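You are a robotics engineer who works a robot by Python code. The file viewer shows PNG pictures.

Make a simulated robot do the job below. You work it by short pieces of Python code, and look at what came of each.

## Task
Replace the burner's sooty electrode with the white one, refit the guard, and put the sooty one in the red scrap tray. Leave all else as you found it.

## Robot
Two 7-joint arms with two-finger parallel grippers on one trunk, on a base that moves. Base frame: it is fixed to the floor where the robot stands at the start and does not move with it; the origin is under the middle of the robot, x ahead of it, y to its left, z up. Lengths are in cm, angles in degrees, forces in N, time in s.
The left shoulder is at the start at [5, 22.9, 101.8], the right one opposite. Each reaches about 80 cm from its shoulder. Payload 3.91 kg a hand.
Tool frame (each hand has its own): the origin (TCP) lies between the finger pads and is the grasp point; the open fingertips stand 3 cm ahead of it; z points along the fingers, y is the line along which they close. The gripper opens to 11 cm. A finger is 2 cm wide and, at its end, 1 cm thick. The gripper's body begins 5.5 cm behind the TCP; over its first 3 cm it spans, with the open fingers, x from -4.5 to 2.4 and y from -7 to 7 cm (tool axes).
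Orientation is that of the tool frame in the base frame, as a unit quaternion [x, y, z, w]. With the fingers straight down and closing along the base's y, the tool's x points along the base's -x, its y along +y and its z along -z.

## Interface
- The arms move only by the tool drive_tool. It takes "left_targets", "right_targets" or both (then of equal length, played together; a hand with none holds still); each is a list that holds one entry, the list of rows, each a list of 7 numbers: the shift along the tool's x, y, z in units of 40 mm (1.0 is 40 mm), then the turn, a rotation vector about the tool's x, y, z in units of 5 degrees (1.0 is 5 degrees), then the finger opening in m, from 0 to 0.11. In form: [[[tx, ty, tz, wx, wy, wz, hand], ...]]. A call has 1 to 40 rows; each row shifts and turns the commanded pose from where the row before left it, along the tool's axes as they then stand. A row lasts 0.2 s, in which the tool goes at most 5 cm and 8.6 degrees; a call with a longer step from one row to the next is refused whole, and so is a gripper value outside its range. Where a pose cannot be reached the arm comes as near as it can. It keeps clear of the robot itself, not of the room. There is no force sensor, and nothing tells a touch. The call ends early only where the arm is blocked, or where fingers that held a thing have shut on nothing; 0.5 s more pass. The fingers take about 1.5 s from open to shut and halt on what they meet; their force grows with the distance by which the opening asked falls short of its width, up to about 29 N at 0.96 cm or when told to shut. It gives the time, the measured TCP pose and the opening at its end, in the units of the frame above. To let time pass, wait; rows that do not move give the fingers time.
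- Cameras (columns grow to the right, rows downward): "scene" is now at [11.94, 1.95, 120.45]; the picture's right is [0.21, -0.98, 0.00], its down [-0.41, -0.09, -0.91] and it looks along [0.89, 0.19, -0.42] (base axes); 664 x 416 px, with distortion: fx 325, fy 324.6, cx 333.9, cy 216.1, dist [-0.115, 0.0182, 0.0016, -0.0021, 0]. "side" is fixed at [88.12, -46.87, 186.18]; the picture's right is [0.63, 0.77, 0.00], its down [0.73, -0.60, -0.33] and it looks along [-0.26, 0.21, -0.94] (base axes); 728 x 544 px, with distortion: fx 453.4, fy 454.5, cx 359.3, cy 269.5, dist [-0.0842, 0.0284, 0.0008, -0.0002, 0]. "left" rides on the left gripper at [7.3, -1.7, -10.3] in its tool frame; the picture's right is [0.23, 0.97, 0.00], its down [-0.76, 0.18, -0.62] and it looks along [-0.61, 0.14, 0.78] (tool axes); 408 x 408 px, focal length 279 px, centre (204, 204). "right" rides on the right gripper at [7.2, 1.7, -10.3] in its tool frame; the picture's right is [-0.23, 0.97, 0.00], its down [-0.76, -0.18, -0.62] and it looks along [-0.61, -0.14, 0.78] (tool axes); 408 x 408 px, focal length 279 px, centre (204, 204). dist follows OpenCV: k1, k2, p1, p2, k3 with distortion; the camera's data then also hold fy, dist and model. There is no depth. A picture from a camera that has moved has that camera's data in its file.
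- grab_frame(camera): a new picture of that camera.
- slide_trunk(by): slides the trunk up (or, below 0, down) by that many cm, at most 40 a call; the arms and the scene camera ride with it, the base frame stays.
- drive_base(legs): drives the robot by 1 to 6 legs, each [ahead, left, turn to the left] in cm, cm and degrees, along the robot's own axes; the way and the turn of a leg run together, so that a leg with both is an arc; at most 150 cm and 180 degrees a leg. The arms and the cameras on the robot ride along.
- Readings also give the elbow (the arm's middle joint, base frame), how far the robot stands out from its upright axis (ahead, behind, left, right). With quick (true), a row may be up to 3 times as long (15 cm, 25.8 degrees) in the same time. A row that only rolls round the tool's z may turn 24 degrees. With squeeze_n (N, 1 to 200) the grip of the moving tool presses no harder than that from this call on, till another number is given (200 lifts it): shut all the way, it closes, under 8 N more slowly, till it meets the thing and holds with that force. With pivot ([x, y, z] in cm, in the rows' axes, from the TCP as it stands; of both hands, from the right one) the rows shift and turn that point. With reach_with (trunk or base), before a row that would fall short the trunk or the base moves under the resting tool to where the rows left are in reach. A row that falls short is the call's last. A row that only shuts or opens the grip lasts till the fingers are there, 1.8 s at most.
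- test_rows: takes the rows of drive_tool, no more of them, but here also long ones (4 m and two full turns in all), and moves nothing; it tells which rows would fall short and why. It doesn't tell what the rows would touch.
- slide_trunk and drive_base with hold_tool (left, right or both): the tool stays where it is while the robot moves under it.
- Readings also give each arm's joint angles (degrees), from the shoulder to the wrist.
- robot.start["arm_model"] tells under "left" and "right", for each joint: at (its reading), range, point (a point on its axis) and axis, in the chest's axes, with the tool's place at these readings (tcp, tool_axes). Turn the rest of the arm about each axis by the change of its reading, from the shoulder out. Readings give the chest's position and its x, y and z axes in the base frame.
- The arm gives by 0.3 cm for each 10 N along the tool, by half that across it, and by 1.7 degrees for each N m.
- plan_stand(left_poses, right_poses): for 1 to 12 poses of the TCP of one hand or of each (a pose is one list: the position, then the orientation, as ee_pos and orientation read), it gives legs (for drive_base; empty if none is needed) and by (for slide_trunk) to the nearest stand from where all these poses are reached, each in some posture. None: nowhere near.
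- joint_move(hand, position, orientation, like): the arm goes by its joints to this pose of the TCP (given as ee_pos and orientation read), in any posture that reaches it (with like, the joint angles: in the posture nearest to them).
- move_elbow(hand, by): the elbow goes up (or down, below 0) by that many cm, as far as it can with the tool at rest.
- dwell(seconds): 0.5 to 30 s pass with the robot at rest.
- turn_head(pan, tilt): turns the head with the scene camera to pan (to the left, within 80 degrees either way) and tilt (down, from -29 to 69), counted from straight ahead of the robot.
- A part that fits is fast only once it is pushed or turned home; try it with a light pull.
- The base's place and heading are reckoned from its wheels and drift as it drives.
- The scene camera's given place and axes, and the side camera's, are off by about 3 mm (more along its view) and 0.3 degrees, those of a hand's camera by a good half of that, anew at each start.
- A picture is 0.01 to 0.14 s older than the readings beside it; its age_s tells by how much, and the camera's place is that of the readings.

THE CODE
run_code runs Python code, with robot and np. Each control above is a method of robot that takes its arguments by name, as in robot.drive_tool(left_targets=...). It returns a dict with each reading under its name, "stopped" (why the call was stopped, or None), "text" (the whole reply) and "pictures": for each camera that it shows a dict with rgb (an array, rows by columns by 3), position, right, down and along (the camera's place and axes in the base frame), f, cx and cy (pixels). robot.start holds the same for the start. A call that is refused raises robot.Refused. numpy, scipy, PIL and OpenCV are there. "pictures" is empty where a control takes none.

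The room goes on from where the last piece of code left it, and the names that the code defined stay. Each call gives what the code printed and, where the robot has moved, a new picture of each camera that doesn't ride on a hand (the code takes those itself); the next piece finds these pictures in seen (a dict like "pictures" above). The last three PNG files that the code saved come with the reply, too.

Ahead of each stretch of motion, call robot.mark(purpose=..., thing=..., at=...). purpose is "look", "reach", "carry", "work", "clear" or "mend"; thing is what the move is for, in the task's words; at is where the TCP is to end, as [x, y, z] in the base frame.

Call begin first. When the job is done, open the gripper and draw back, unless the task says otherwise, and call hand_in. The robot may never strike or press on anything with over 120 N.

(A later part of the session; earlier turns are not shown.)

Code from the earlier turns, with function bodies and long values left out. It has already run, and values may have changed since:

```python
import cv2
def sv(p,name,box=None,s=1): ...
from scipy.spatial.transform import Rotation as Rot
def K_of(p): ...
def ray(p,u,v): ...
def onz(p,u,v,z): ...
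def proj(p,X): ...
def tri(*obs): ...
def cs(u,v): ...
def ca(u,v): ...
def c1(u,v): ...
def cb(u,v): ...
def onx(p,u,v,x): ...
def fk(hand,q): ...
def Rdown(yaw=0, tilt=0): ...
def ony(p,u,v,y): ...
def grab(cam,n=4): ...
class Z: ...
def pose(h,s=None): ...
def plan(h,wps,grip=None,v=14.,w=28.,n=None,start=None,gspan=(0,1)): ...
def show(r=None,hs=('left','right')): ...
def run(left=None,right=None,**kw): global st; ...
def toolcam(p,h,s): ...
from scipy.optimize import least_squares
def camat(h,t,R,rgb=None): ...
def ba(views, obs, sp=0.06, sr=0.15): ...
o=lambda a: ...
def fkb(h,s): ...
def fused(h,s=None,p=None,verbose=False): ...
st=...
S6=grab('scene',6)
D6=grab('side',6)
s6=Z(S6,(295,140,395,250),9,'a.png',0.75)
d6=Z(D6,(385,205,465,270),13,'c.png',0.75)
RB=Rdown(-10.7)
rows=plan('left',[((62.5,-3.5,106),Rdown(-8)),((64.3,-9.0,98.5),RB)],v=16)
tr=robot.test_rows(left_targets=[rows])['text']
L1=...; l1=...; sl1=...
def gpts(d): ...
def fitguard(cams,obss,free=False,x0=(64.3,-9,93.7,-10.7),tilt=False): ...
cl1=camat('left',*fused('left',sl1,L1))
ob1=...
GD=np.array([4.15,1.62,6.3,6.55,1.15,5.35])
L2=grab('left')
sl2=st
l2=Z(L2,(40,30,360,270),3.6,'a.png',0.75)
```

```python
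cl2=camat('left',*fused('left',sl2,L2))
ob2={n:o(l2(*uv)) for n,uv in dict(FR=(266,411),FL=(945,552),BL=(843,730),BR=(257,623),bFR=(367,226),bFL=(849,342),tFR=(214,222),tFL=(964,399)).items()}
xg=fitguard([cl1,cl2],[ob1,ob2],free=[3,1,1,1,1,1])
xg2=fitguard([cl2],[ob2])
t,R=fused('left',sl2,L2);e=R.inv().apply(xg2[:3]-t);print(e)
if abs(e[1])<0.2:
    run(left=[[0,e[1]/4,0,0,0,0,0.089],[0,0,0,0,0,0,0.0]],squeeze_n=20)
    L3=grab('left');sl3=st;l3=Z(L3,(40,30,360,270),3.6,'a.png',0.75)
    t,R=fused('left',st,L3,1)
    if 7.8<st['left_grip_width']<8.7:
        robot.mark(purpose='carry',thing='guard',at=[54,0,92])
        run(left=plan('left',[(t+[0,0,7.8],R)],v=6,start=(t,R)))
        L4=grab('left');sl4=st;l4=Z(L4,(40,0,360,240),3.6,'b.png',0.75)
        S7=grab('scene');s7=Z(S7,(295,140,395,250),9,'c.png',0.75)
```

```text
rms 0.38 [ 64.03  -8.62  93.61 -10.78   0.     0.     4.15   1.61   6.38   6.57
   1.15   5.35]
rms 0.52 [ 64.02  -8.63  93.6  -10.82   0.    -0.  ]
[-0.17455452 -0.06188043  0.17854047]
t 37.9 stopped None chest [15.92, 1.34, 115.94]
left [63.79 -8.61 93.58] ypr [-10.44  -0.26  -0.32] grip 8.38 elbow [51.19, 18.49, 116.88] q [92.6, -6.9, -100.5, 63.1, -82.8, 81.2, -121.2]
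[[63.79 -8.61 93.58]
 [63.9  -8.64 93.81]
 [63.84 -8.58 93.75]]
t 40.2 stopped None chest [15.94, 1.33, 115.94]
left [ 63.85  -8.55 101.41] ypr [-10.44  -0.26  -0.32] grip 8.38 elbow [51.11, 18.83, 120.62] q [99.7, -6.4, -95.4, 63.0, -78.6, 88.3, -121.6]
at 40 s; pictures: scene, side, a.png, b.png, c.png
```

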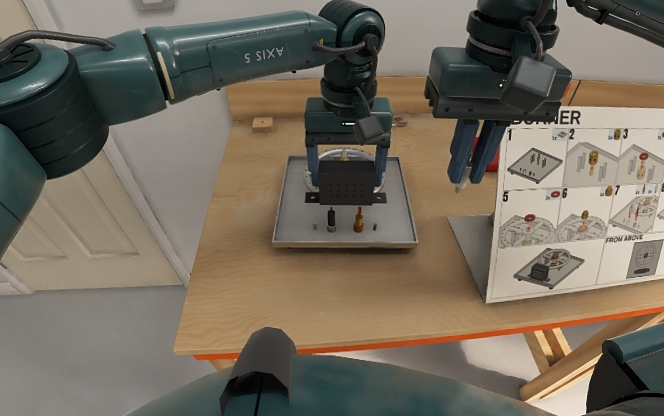

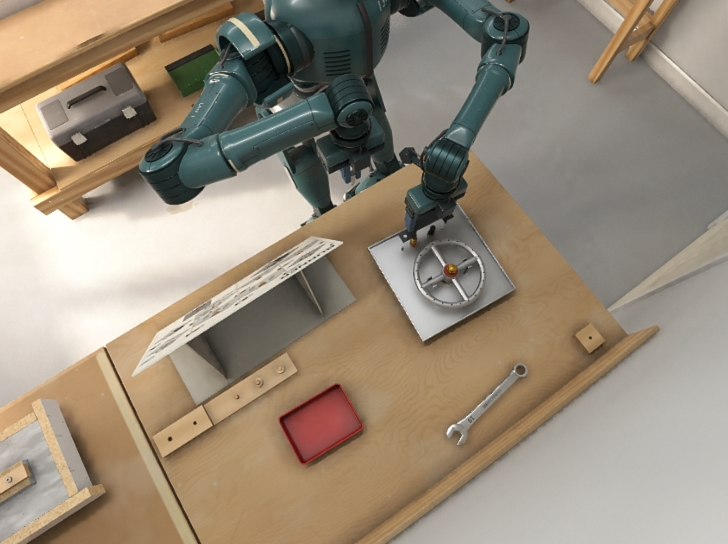

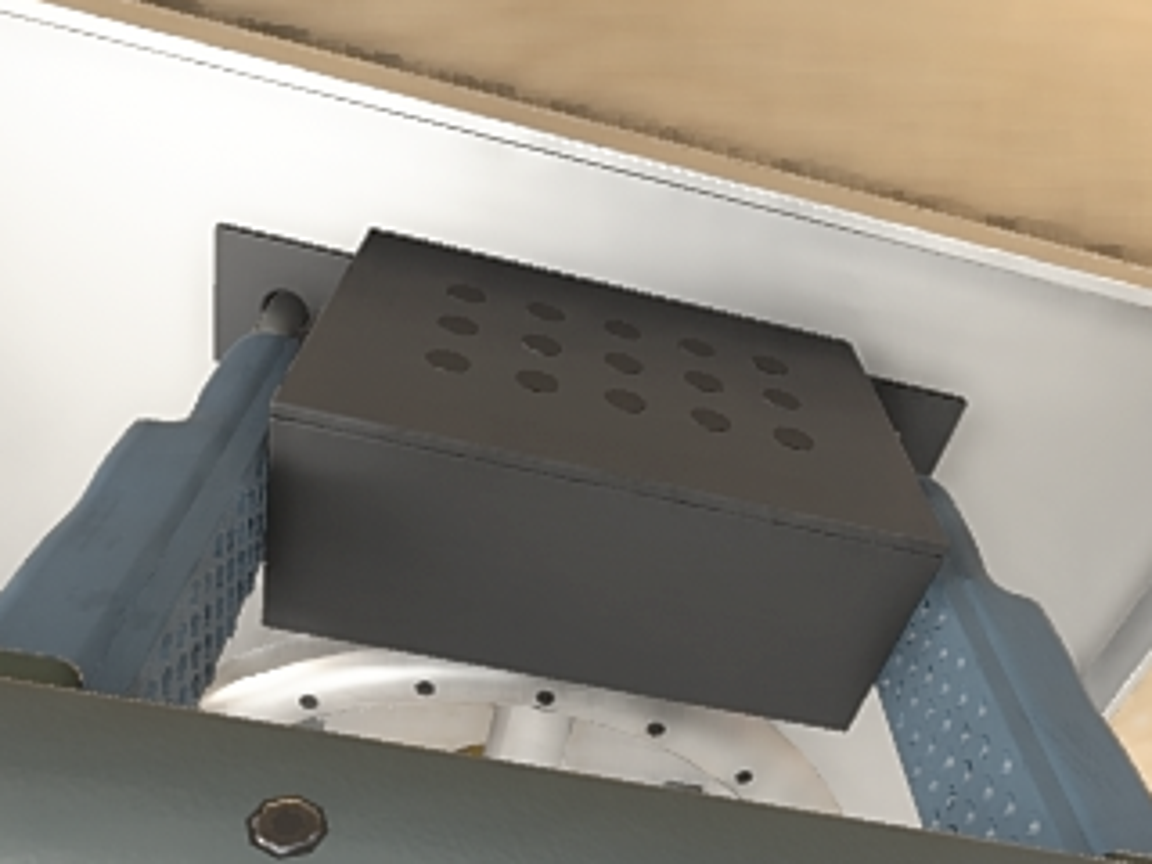

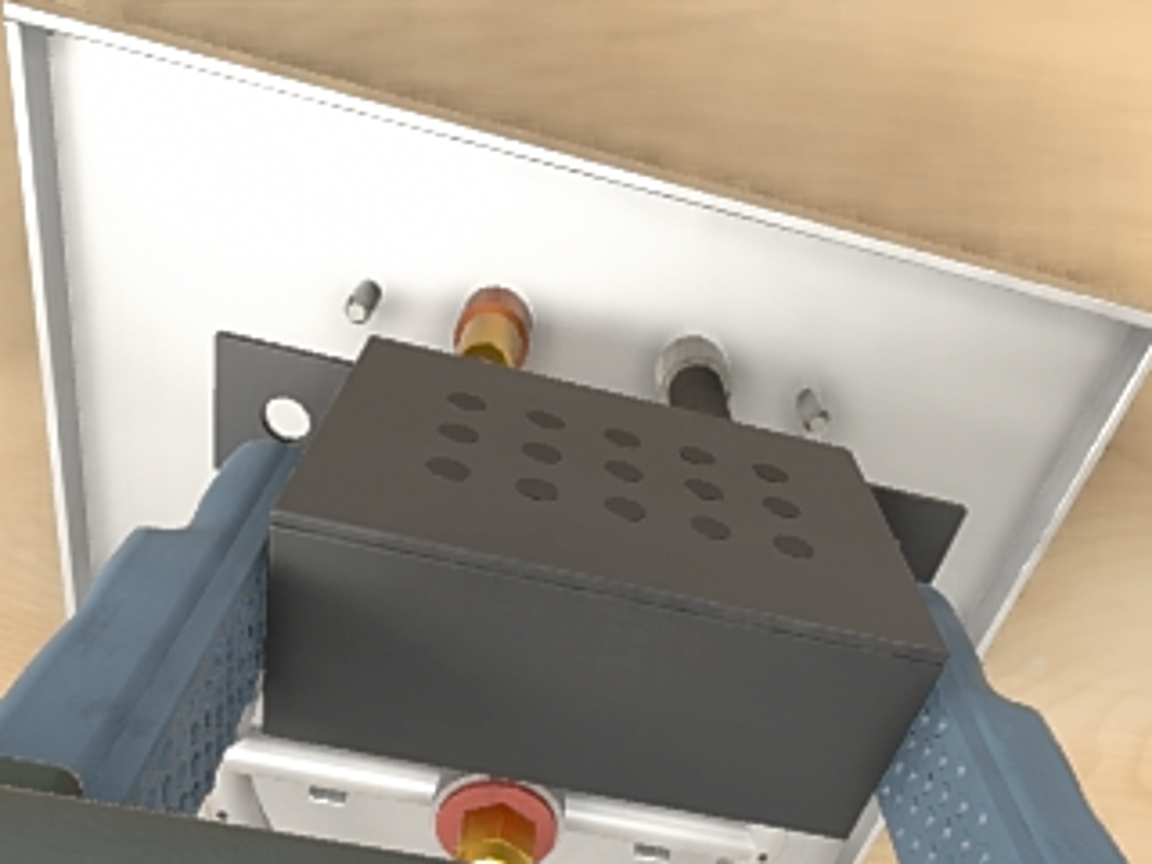

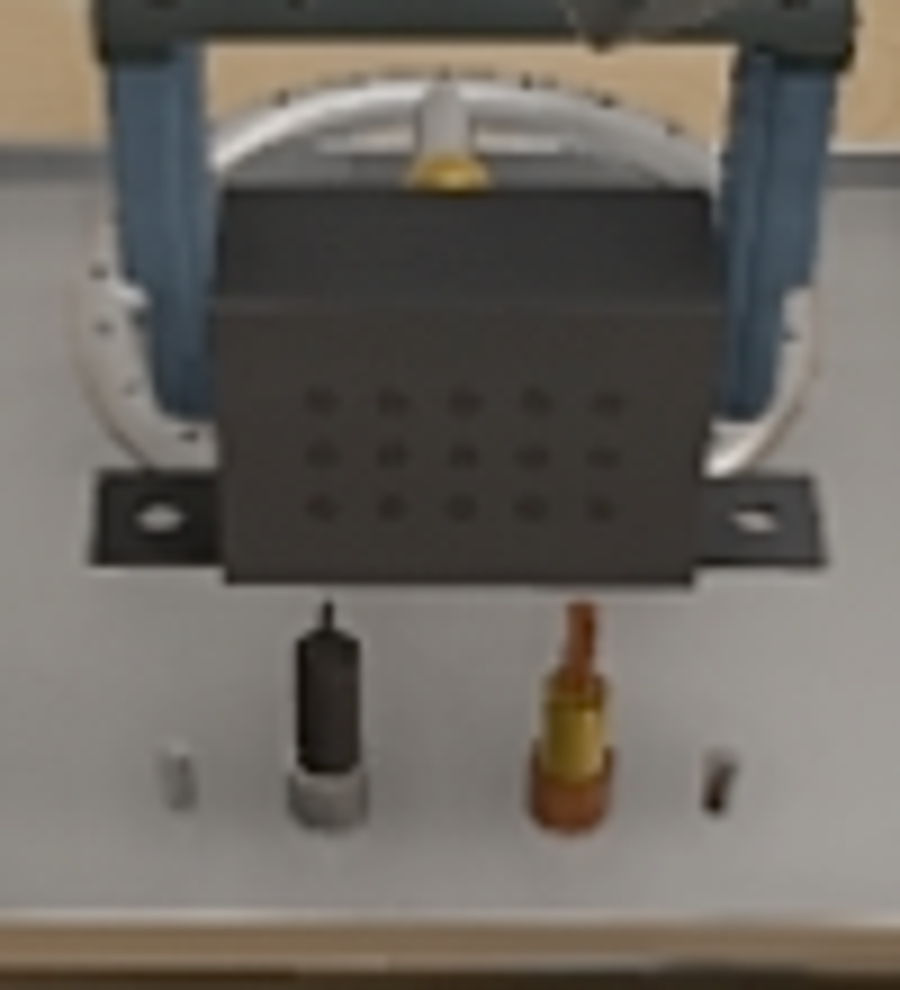

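```python
GD=np.array([4.2,1.63,6.45,6.65,1.17,5.4])
xg=fitguard([cl1,cl2],[ob1,ob2])
run(left=plan('left',[((57,-3.5,100.6),RB),((54,-1,97),RB),((54,-1,93.5),RB)],v=12,start=fused('left',st,L4)))
L5=grab('left');sl5=st;l5=Z(L5,(0,0,408,300),2.7,'a.png')
cl4=camat('left',*fused('left',sl4,L4),L4['rgb']);cl5=camat('left',*fused('left',sl5,L5,1),L5['rgb'])
def ortho(c,x0,x1,y0,y1,z,res=0.05):
    xs=np.arange(x1,x0,-res);ys=np.arange(y1,y0,-res)
    G=np.stack(np.meshgrid(xs,ys,indexing='ij'),-1);Pn=np.c_[G.reshape(-1,2),np.full(G.shape[0]*G.shape[1],z)]
    uv=proj(c,Pn).reshape(G.shape).astype(np.float32)
    return cv2.remap(c['rgb'],uv[...,0],uv[...,1],cv2.INTER_CUBIC)
sv(np.concatenate([ortho(cl4,44,64,-18,14,85.4),ortho(cl5,44,64,-18,14,85.4)],0),'b.png',None,1.4)
sv(np.concatenate([cv2.resize(S6['rgb'][325:375,160:220],None,fx=9,fy=9,interpolation=cv2.INTER_CUBIC),cv2.resize(D6['rgb'][120:170,430:490],None,fx=9,fy=9,interpolation=cv2.INTER_CUBIC)],1),'c.png')
```

```text
rms 0.46 [ 64.12  -8.61  93.47 -10.79   0.     0.  ]
t 42.5 stopped None chest [15.94, 1.33, 115.94]
left [54.01 -0.78 93.44] ypr [-11.02   0.09  -0.24] grip 8.38 elbow [51.76, 28.53, 117.85] q [94.8, 11.6, -101.0, 101.3, -87.2, 79.0, -102.0]
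[[54.01 -0.78 93.44]
 [54.12 -1.02 93.63]
 [54.08 -1.01 93.45]]
at 43 s; pictures: scene, side, a.png, b.png, c.png
```

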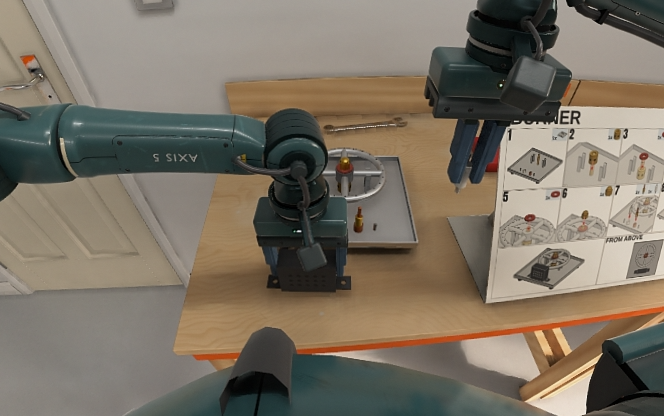

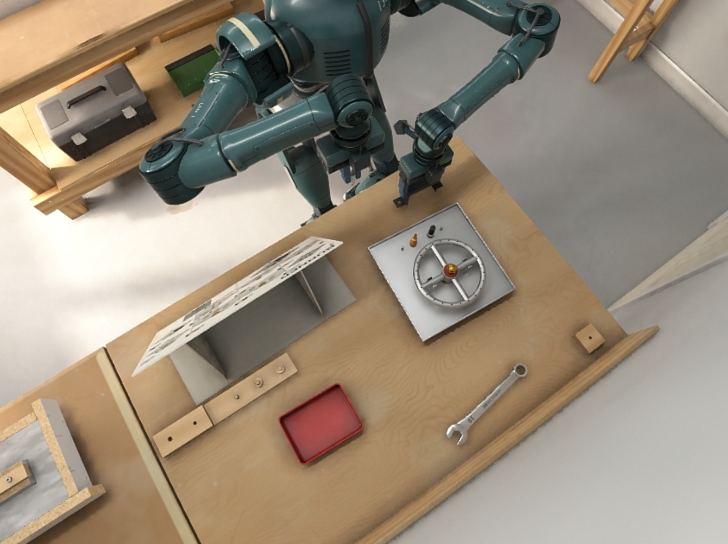

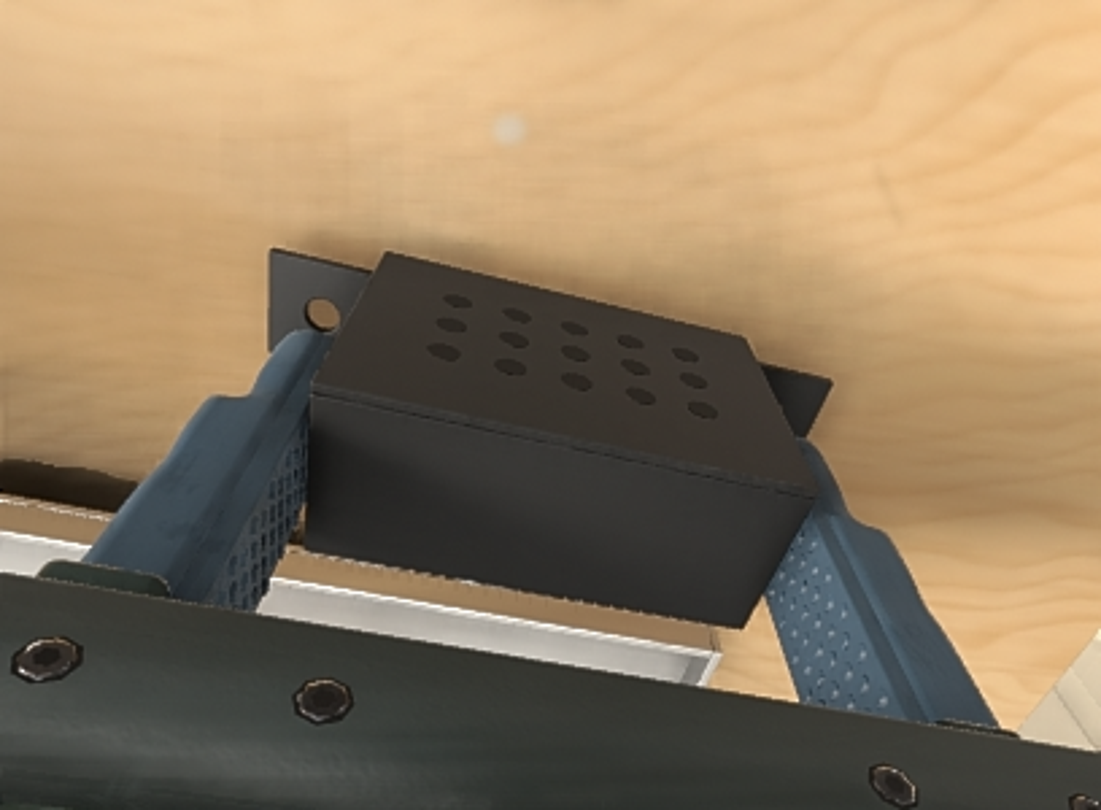

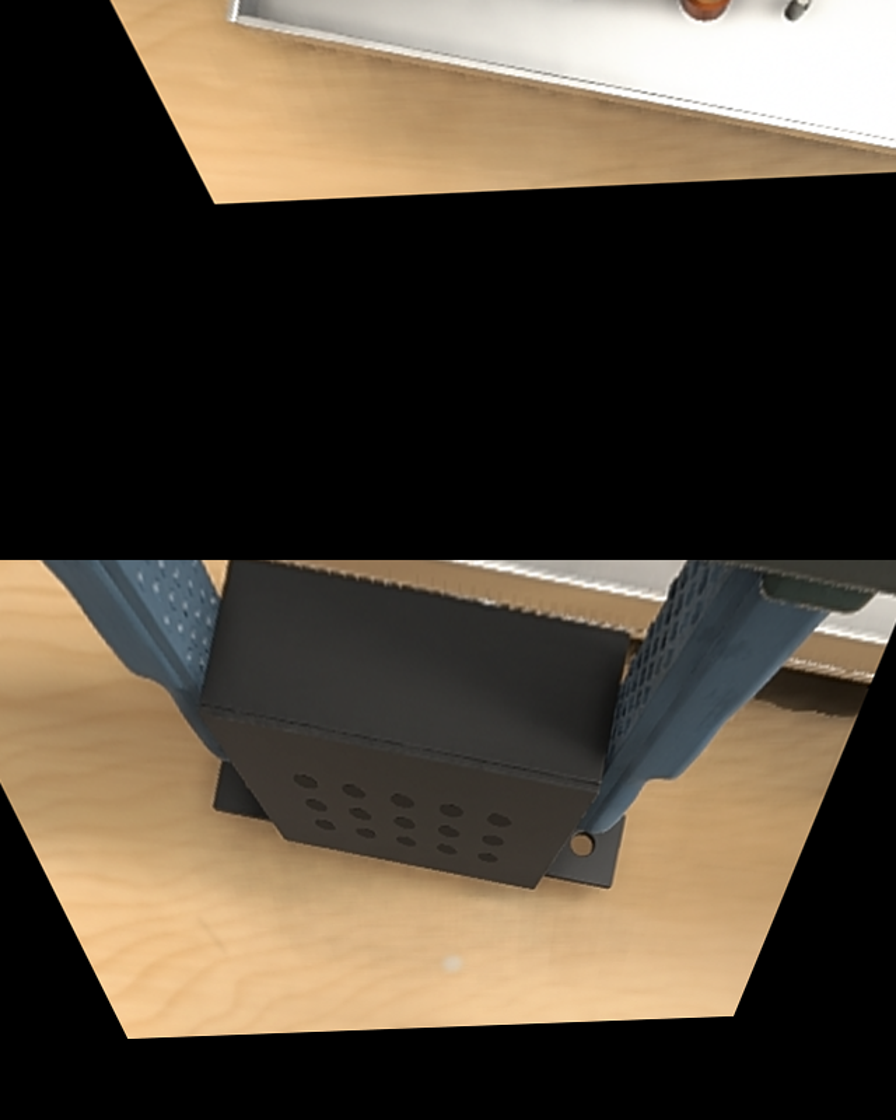

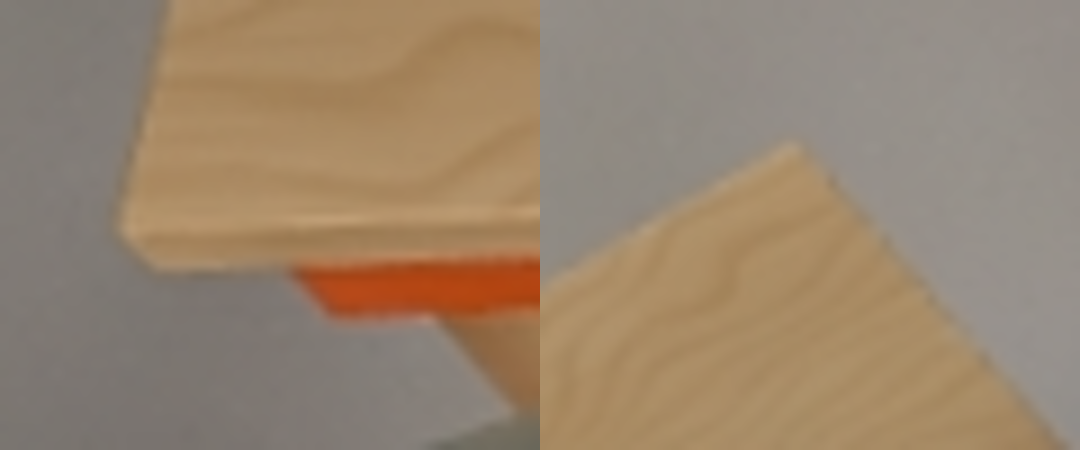

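```python
def blob(p,uv,rad=5,fn=lambda a:a[...,2]):
    u,v=int(round(uv[0])),int(round(uv[1]));a=fn(p['rgb'].astype(float))[v-rad:v+rad+1,u-rad:u+rad+1]
    a=a-np.median(a);a=np.maximum(a-0.4*a.max(),0);yy,xx=np.mgrid[-rad:rad+1,-rad:rad+1]
    return p,u+(a*xx).sum()/a.sum(),v+(a*yy).sum()/a.sum()
bl=blob(cl5,o(l5(510,130)),12);Xs=onz(*bl,85.4);print(Xs)
bs=blob(S6,proj(S6,Xs+[.6,0,.5])[0]);bd=blob(D6,proj(D6,Xs+[.6,0,.5])[0]);print(bs[1:],bd[1:],proj(S6,Xs+[.6,0,.5]),proj(D6,Xs+[.6,0,.5]))
print('scene/side',tri(bs,bd),'hand/scene',tri(bl,bs),'hand/side',tri(bl,bd))
print('corner',tri((S6,160+122/9-.5,325+226/9-.5),(D6,430+(793-540)/9-.5,120+145/9-.5)))
print('bFR hand/scene',tri((cl1,*ob1['bFR']),s6(663,865)),'hand/side',tri((cl2,*ob2['bFR']),d6(237,478)),tri((cl2,*ob2['tFR']),d6(135,553)),tri((cl2,*ob2['FR']),d6(268,340)))
```

```text
[49.60455136 -2.15967143 85.4       ]
(np.float64(321.23364485981307), np.float64(313.196261682243)) (np.float64(401.03205128205127), np.float64(187.42307692307693)) [[321.04083494 312.15013274]] [[400.99446085 186.19734871]]
scene/side (array([50.29, -2.18, 85.4 ]), [0.01, 0.01]) hand/scene (array([49.29, -2.08, 87.34]), [0.01, 0.01]) hand/side (array([49.88, -2.03, 84.69]), [0.23, 0.23])
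corner (array([47.96, 20.01, 85.3 ]), [0.03, 0.03])
bFR hand/scene (array([ 61.27, -12.12,  89.03]), [0.06, 0.06]) hand/side (array([ 61.9 , -12.3 ,  86.92]), [0.25, 0.25]) (array([ 61.88, -14.75,  87.15]), [0.23, 0.23]) (array([ 62.01, -12.37,  93.29]), [0.19, 0.19])
at 43 s; pictures: none, as the robot has not moved
```

```python
t,R=fused('left',st,L5)
run(left=plan('left',[((t[0],t[1],91.55),R)],v=4,start=(t,R)))
L6=grab('left');sl6=st;l6=Z(L6,(0,0,408,300),2.7,'a.png')
print(fused('left',st,L6,1)[0])
S8=grab('scene');s8=Z(S8,(250,200,400,320),7,'b.png',0.75)
```

```text
t 43.8 stopped None chest [15.93, 1.33, 115.94]
left [53.95 -1.02 91.65] ypr [-11.02  -0.03  -0.34] grip 8.38 elbow [51.76, 28.4, 117.13] q [92.9, 11.2, -102.6, 100.7, -89.3, 77.4, -101.9]
[[53.95 -1.02 91.65]
 [54.13 -1.04 91.66]
 [54.12 -0.97 91.56]]
[54.06599821 -1.01020515 91.62458306]
at 44 s; pictures: scene, side, a.png, b.png
```

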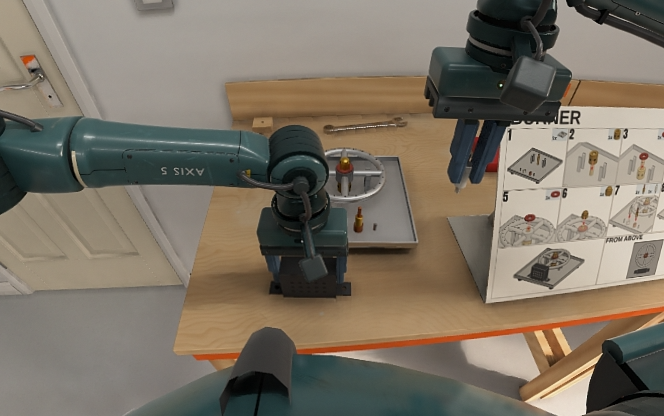

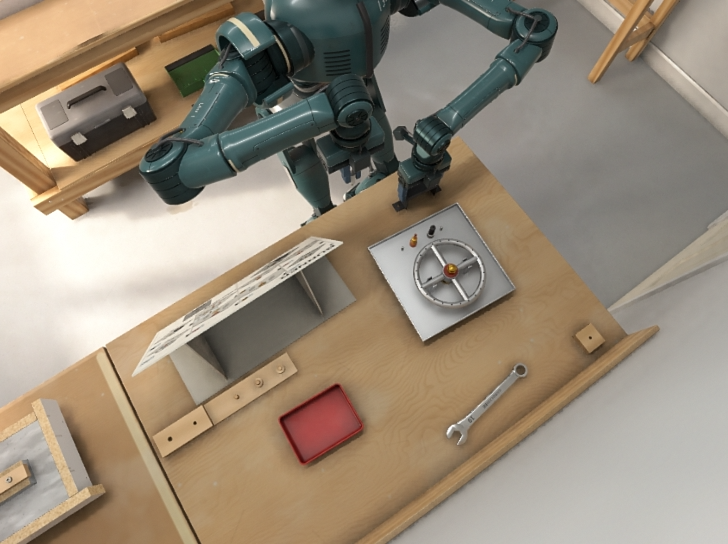

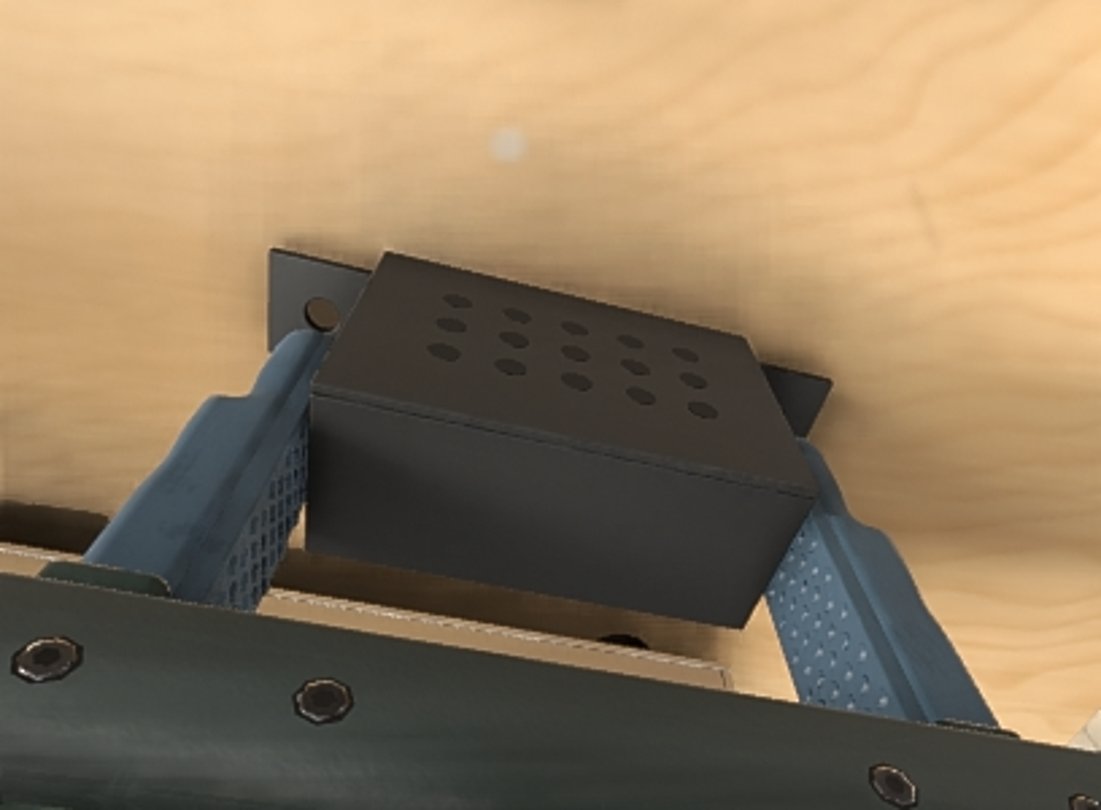

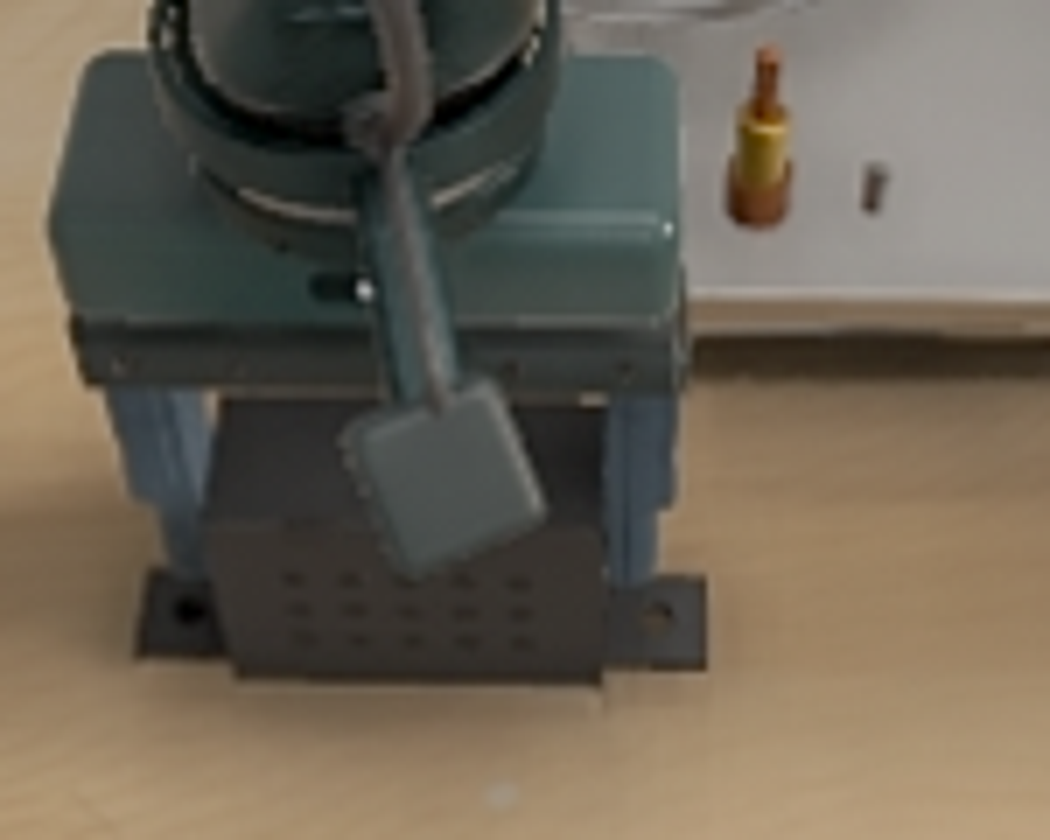

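```python
D8=grab('side');d8=Z(D8,(380,175,450,255),12,'a.png',0.75)
print(onz(*s8(707,668),85.55),proj(D8,onz(*s8(707,668),85.55))*12+6-np.array([380,175])*12)
print(onz(*s8(706,577),85.55),proj(D8,onz(*s8(706,577),85.55))*12+6-np.array([380,175])*12)
print(onz(*s8(706,577),86.05),proj(D8,onz(*s8(706,577),86.05))*12+6-np.array([380,175])*12)
```

```text
[52.51199236 -7.25240645 85.55      ] [[145.29250696 361.31081086]]
[54.89215021 -7.73126123 85.55      ] [[203.28763722 454.5521102 ]]
[54.58400496 -7.64652763 86.05      ] [[198.40512326 430.71402362]]
at 44 s; pictures: a.png
```

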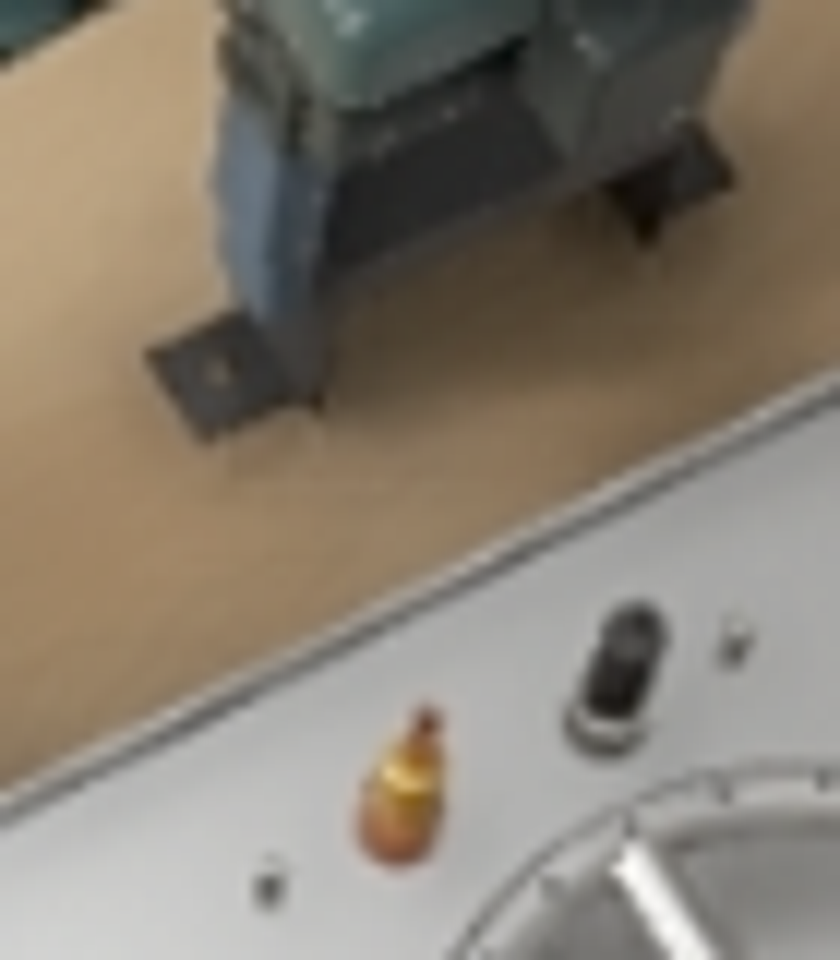

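```python
robot.mark(purpose='clear',thing='guard',at=[54.07,-1,96])
run(left=[[0,0,0,0,0,0,0.097]])
L7=grab('left');sl7=st;l7=Z(L7,(0,0,408,300),2.7,'a.png')
robot.mark(purpose='reach',thing='sooty electrode',at=[64.55,-6.25,92])
t,R=fused('left',st,L7)
run(left=plan('left',[((t[0],t[1],95.3),RB),((58.5,-3.2,97.5),RB),((64.55,-6.25,96.5),RB)],grip=0.028,v=9,start=(t,R),gspan=(0.33,1)))
L8=grab('left');sl8=st;l8=Z(L8,(90,50,300,210),5.5,'b.png',0.75)
print(fused('left',st,L8,1)[0])
```

```text
t 44.4 stopped None chest [15.92, 1.34, 115.95]
left [53.95 -1.02 91.66] ypr [-11.02  -0.03  -0.34] grip 9.69 elbow [51.76, 28.4, 117.13] q [92.9, 11.2, -102.6, 100.7, -89.3, 77.4, -101.9]
t 47.1 stopped None chest [15.91, 1.34, 115.94]
left [64.58 -6.07 96.36] ypr [-10.78   0.15   0.33] grip 2.99 elbow [51.76, 20.67, 117.87] q [94.4, -2.8, -97.5, 65.9, -82.8, 85.2, -122.6]
[[64.58 -6.07 96.36]
 [64.65 -6.15 96.57]
 [64.65 -6.19 96.45]]
[64.62650695 -6.13571859 96.46157902]
at 47 s; pictures: scene, side, a.png, b.png
```

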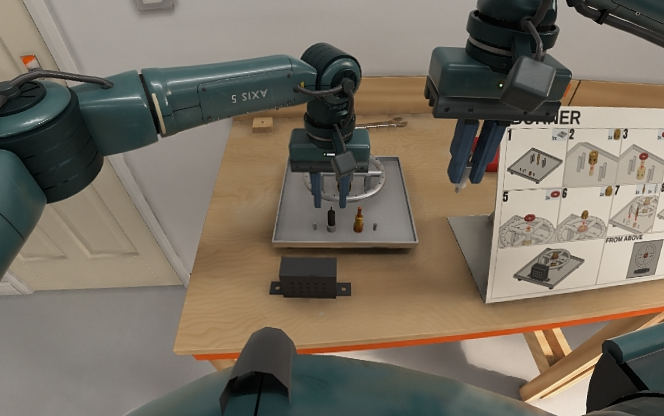

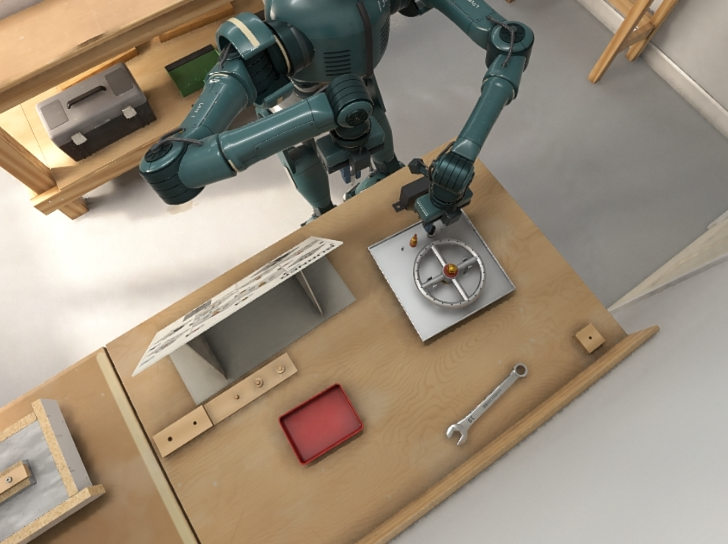

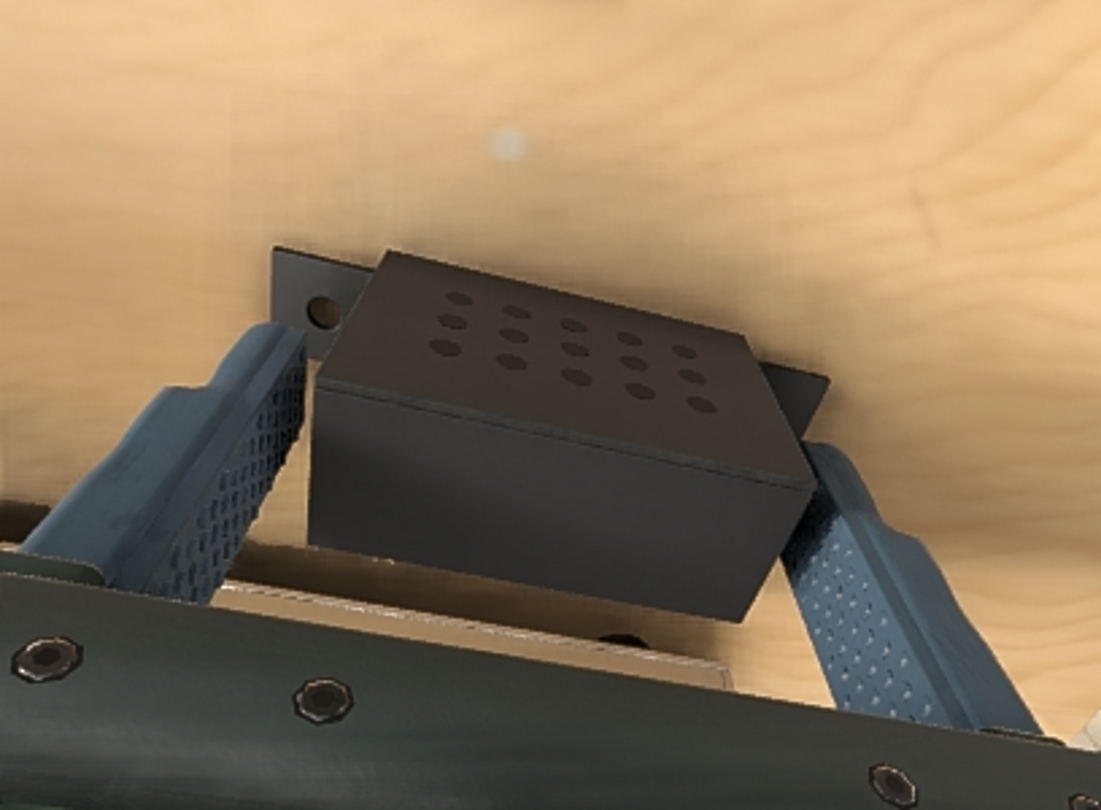

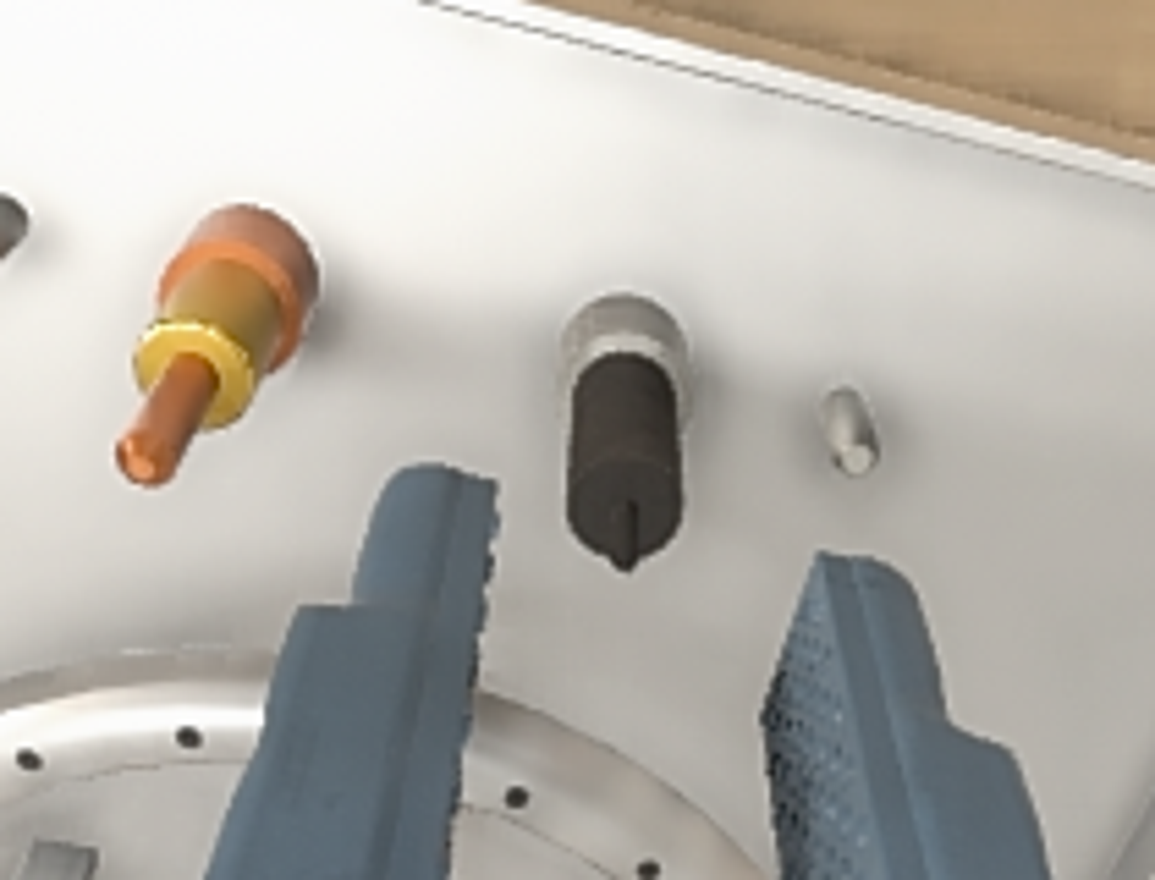

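```python
cl8=camat('left',*fused('left',sl8,L8),L8['rgb'])
for n,uv,z in [('bossbase',(626,352),87.03),('bot',(624,404),88.15),('top',(625,510),91.15),('tip',(625,561),92.35),('pinLbase',(844,408),87.03),('pinLtop',(857,457),88.7),('thermo base',(250,268),87.03),('thermo tip',(141,466),92.3)]:
    print(n,onz(cl8,*o(l8(*uv)),z).round(2))
for n,uv,z in [('pinRtop',(356,312),88.7),('pinLtop',(818,426),88.7),('pinRb',(369,293),87.03),('pinLb',(807,399),87.03),('boss',(693,368),87.03)]:
    print(n,onz(cl4,*o(l4(*uv)),z).round(2))
print('pinR',onz(cl1,*o(l1(356,227)),88.7).round(2))
E=onz(cl8,*o(l8(625,510)),91.15)
t,R=fused('left',st,L8)
if np.linalg.norm(E[:2]-t[:2])<0.5:
    run(left=plan('left',[((E[0],E[1],92.0),RB)],grip=0.022,v=6,start=(t,R)))
    L9=grab('left');sl9=st;l9=Z(L9,(90,60,300,220),5.5,'b.png',0.75)
    print(fused('left',st,L9,1)[0])
```

```text
bossbase [64.51 -6.21 87.03]
bot [64.76 -6.23 88.15]
top [64.74 -6.23 91.15]
tip [64.73 -6.23 92.35]
pinLbase [65.16 -3.27 87.03]
pinLtop [65.11 -3.31 88.7 ]
thermo base [ 63.63 -10.97  87.03]
thermo tip [ 63.89 -11.1   92.3 ]
pinRtop [ 63.08 -13.95  88.7 ]
pinLtop [65.14 -3.35 88.7 ]
pinRb [ 63.13 -13.96  87.03]
pinLb [65.11 -3.34 87.03]
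boss [64.49 -6.24 87.03]
pinR [ 63.08 -13.92  88.7 ]
t 48.5 stopped None chest [15.92, 1.34, 115.94]
left [64.61 -6.24 91.94] ypr [-10.78  -0.14  -0.22] grip 2.28 elbow [51.73, 20.45, 115.55] q [90.1, -3.1, -100.0, 65.3, -85.8, 80.7, -122.6]
[[64.61 -6.24 91.94]
 [64.77 -6.25 92.08]
 [64.7  -6.23 91.96]]
[64.69167532 -6.23849489 91.99187636]
at 49 s; pictures: scene, side, b.png
```

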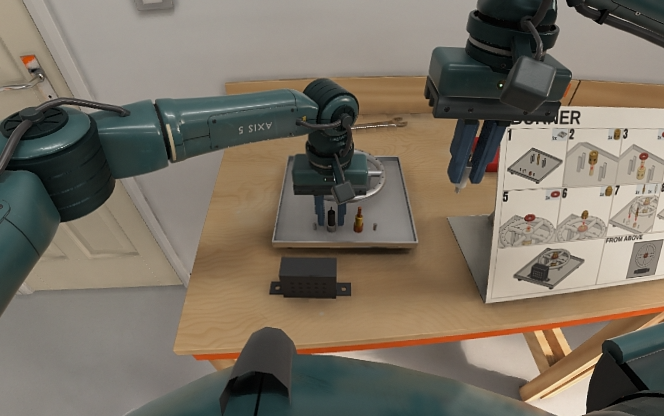

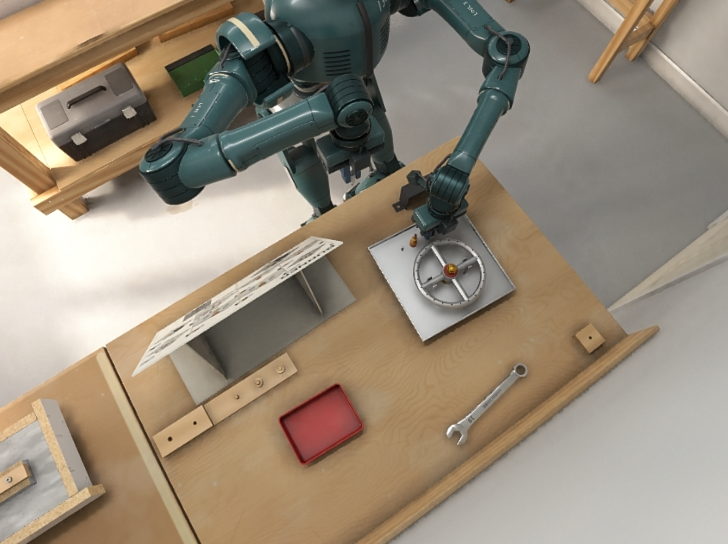

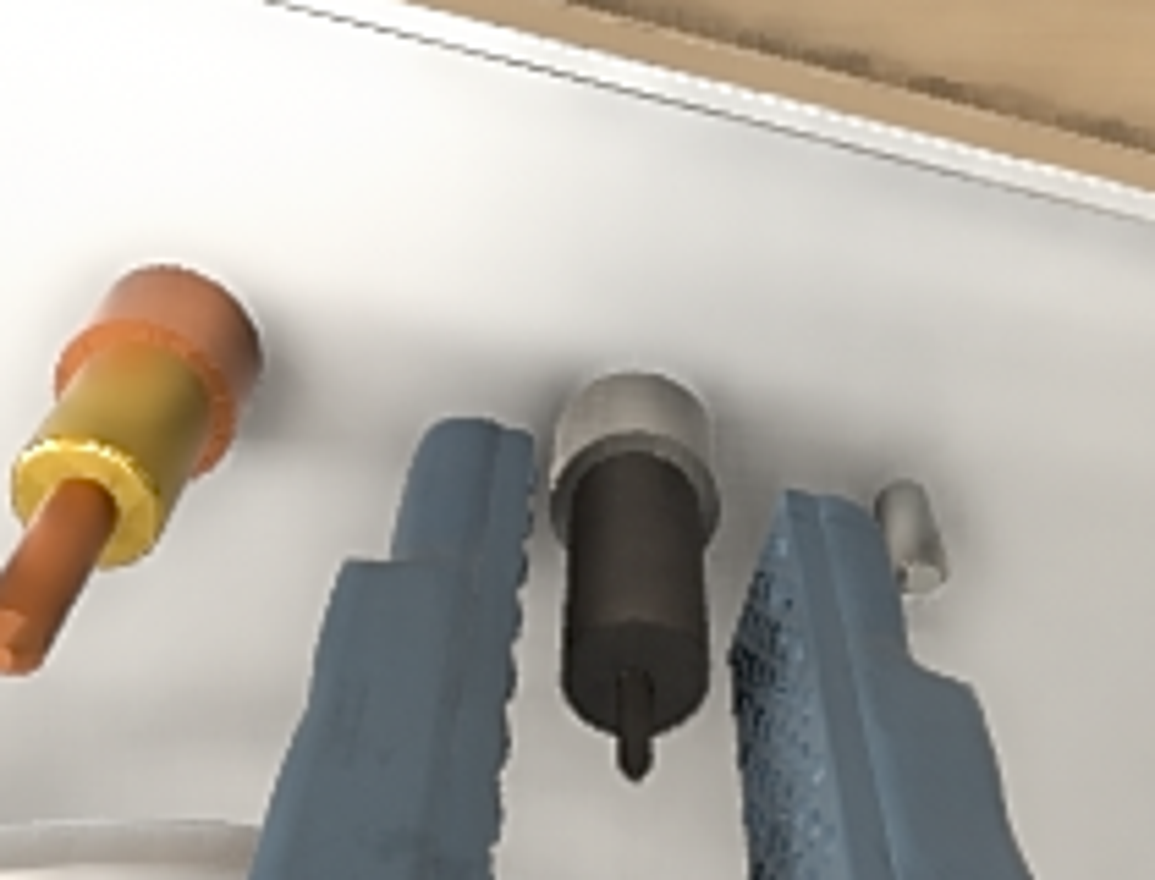

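```python
cl9=camat('left',*fused('left',sl9,L9),L9['rgb'])
for n,a,b in [('bossbase',(626,352),(633,446)),('bot',(624,404),(634,508)),('top',(625,510),(635,680)),('tip',(625,561),(636,768)),('pinLtop',(857,457),(922,573))]:
    print(n,tri((cl8,*o(l8(*a))),(cl9,*o(l9(*b)))),onx(cl9,*o(l9(*b)),64.53).round(2))
run(left=[[0.025,0,-0.03,0,0,0,0.018],[0,0,0,0,0,0,0.0]],squeeze_n=200)
L10=grab('left');sl10=st;l10=Z(L10,(90,60,300,220),5.5,'a.png',0.75)
t,R=fused('left',st,L10,1)
robot.mark(purpose='work',thing='sooty electrode',at=[float(t[0]),float(t[1]),96.5])
run(left=plan('left',[(t+[0,0,1.8],R)],v=1.8,start=(t,R)))
L11=grab('left');sl11=st;l11=Z(L11,(90,60,300,220),5.5,'b.png',0.75)
print(fused('left',st,L11,1)[0])
```

```text
bossbase (array([64.38, -6.26, 87.38]), [0.05, 0.05]) [64.53 -6.31 87.08]
bot (array([64.98, -6.25, 87.62]), [0.03, 0.03]) [64.53 -6.3  88.46]
top (array([64.71, -6.25, 91.22]), [0.02, 0.02]) [64.53 -6.28 91.48]
tip (array([64.6 , -6.26, 92.6 ]), [0.02, 0.02]) [64.53 -6.27 92.7 ]
pinLtop (array([65.45, -3.17, 87.92]), [0.01, 0.01]) [64.53 -3.56 89.52]
t 49.2 stopped None chest [15.94, 1.31, 115.94]
left [64.55 -6.33 92.17] ypr [-10.78  -0.25  -0.21] grip 1.15 elbow [51.46, 20.92, 115.6] q [90.3, -3.1, -99.9, 65.7, -85.8, 80.8, -122.3]
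[[64.55 -6.33 92.17]
 [64.64 -6.38 92.25]
 [64.62 -6.33 92.03]]
t 50.8 stopped None chest [15.91, 1.34, 115.94]
left [64.49 -6.13 93.84] ypr [-10.78  -0.14  -0.22] grip 1.18 elbow [51.54, 20.87, 116.67] q [91.9, -2.7, -98.8, 66.4, -84.8, 82.3, -122.1]
[[64.49 -6.13 93.84]
 [64.58 -6.3  94.  ]
 [64.61 -6.17 93.85]]
[64.55881817 -6.20005224 93.8947095 ]
at 51 s; pictures: scene, side, a.png, b.png
```

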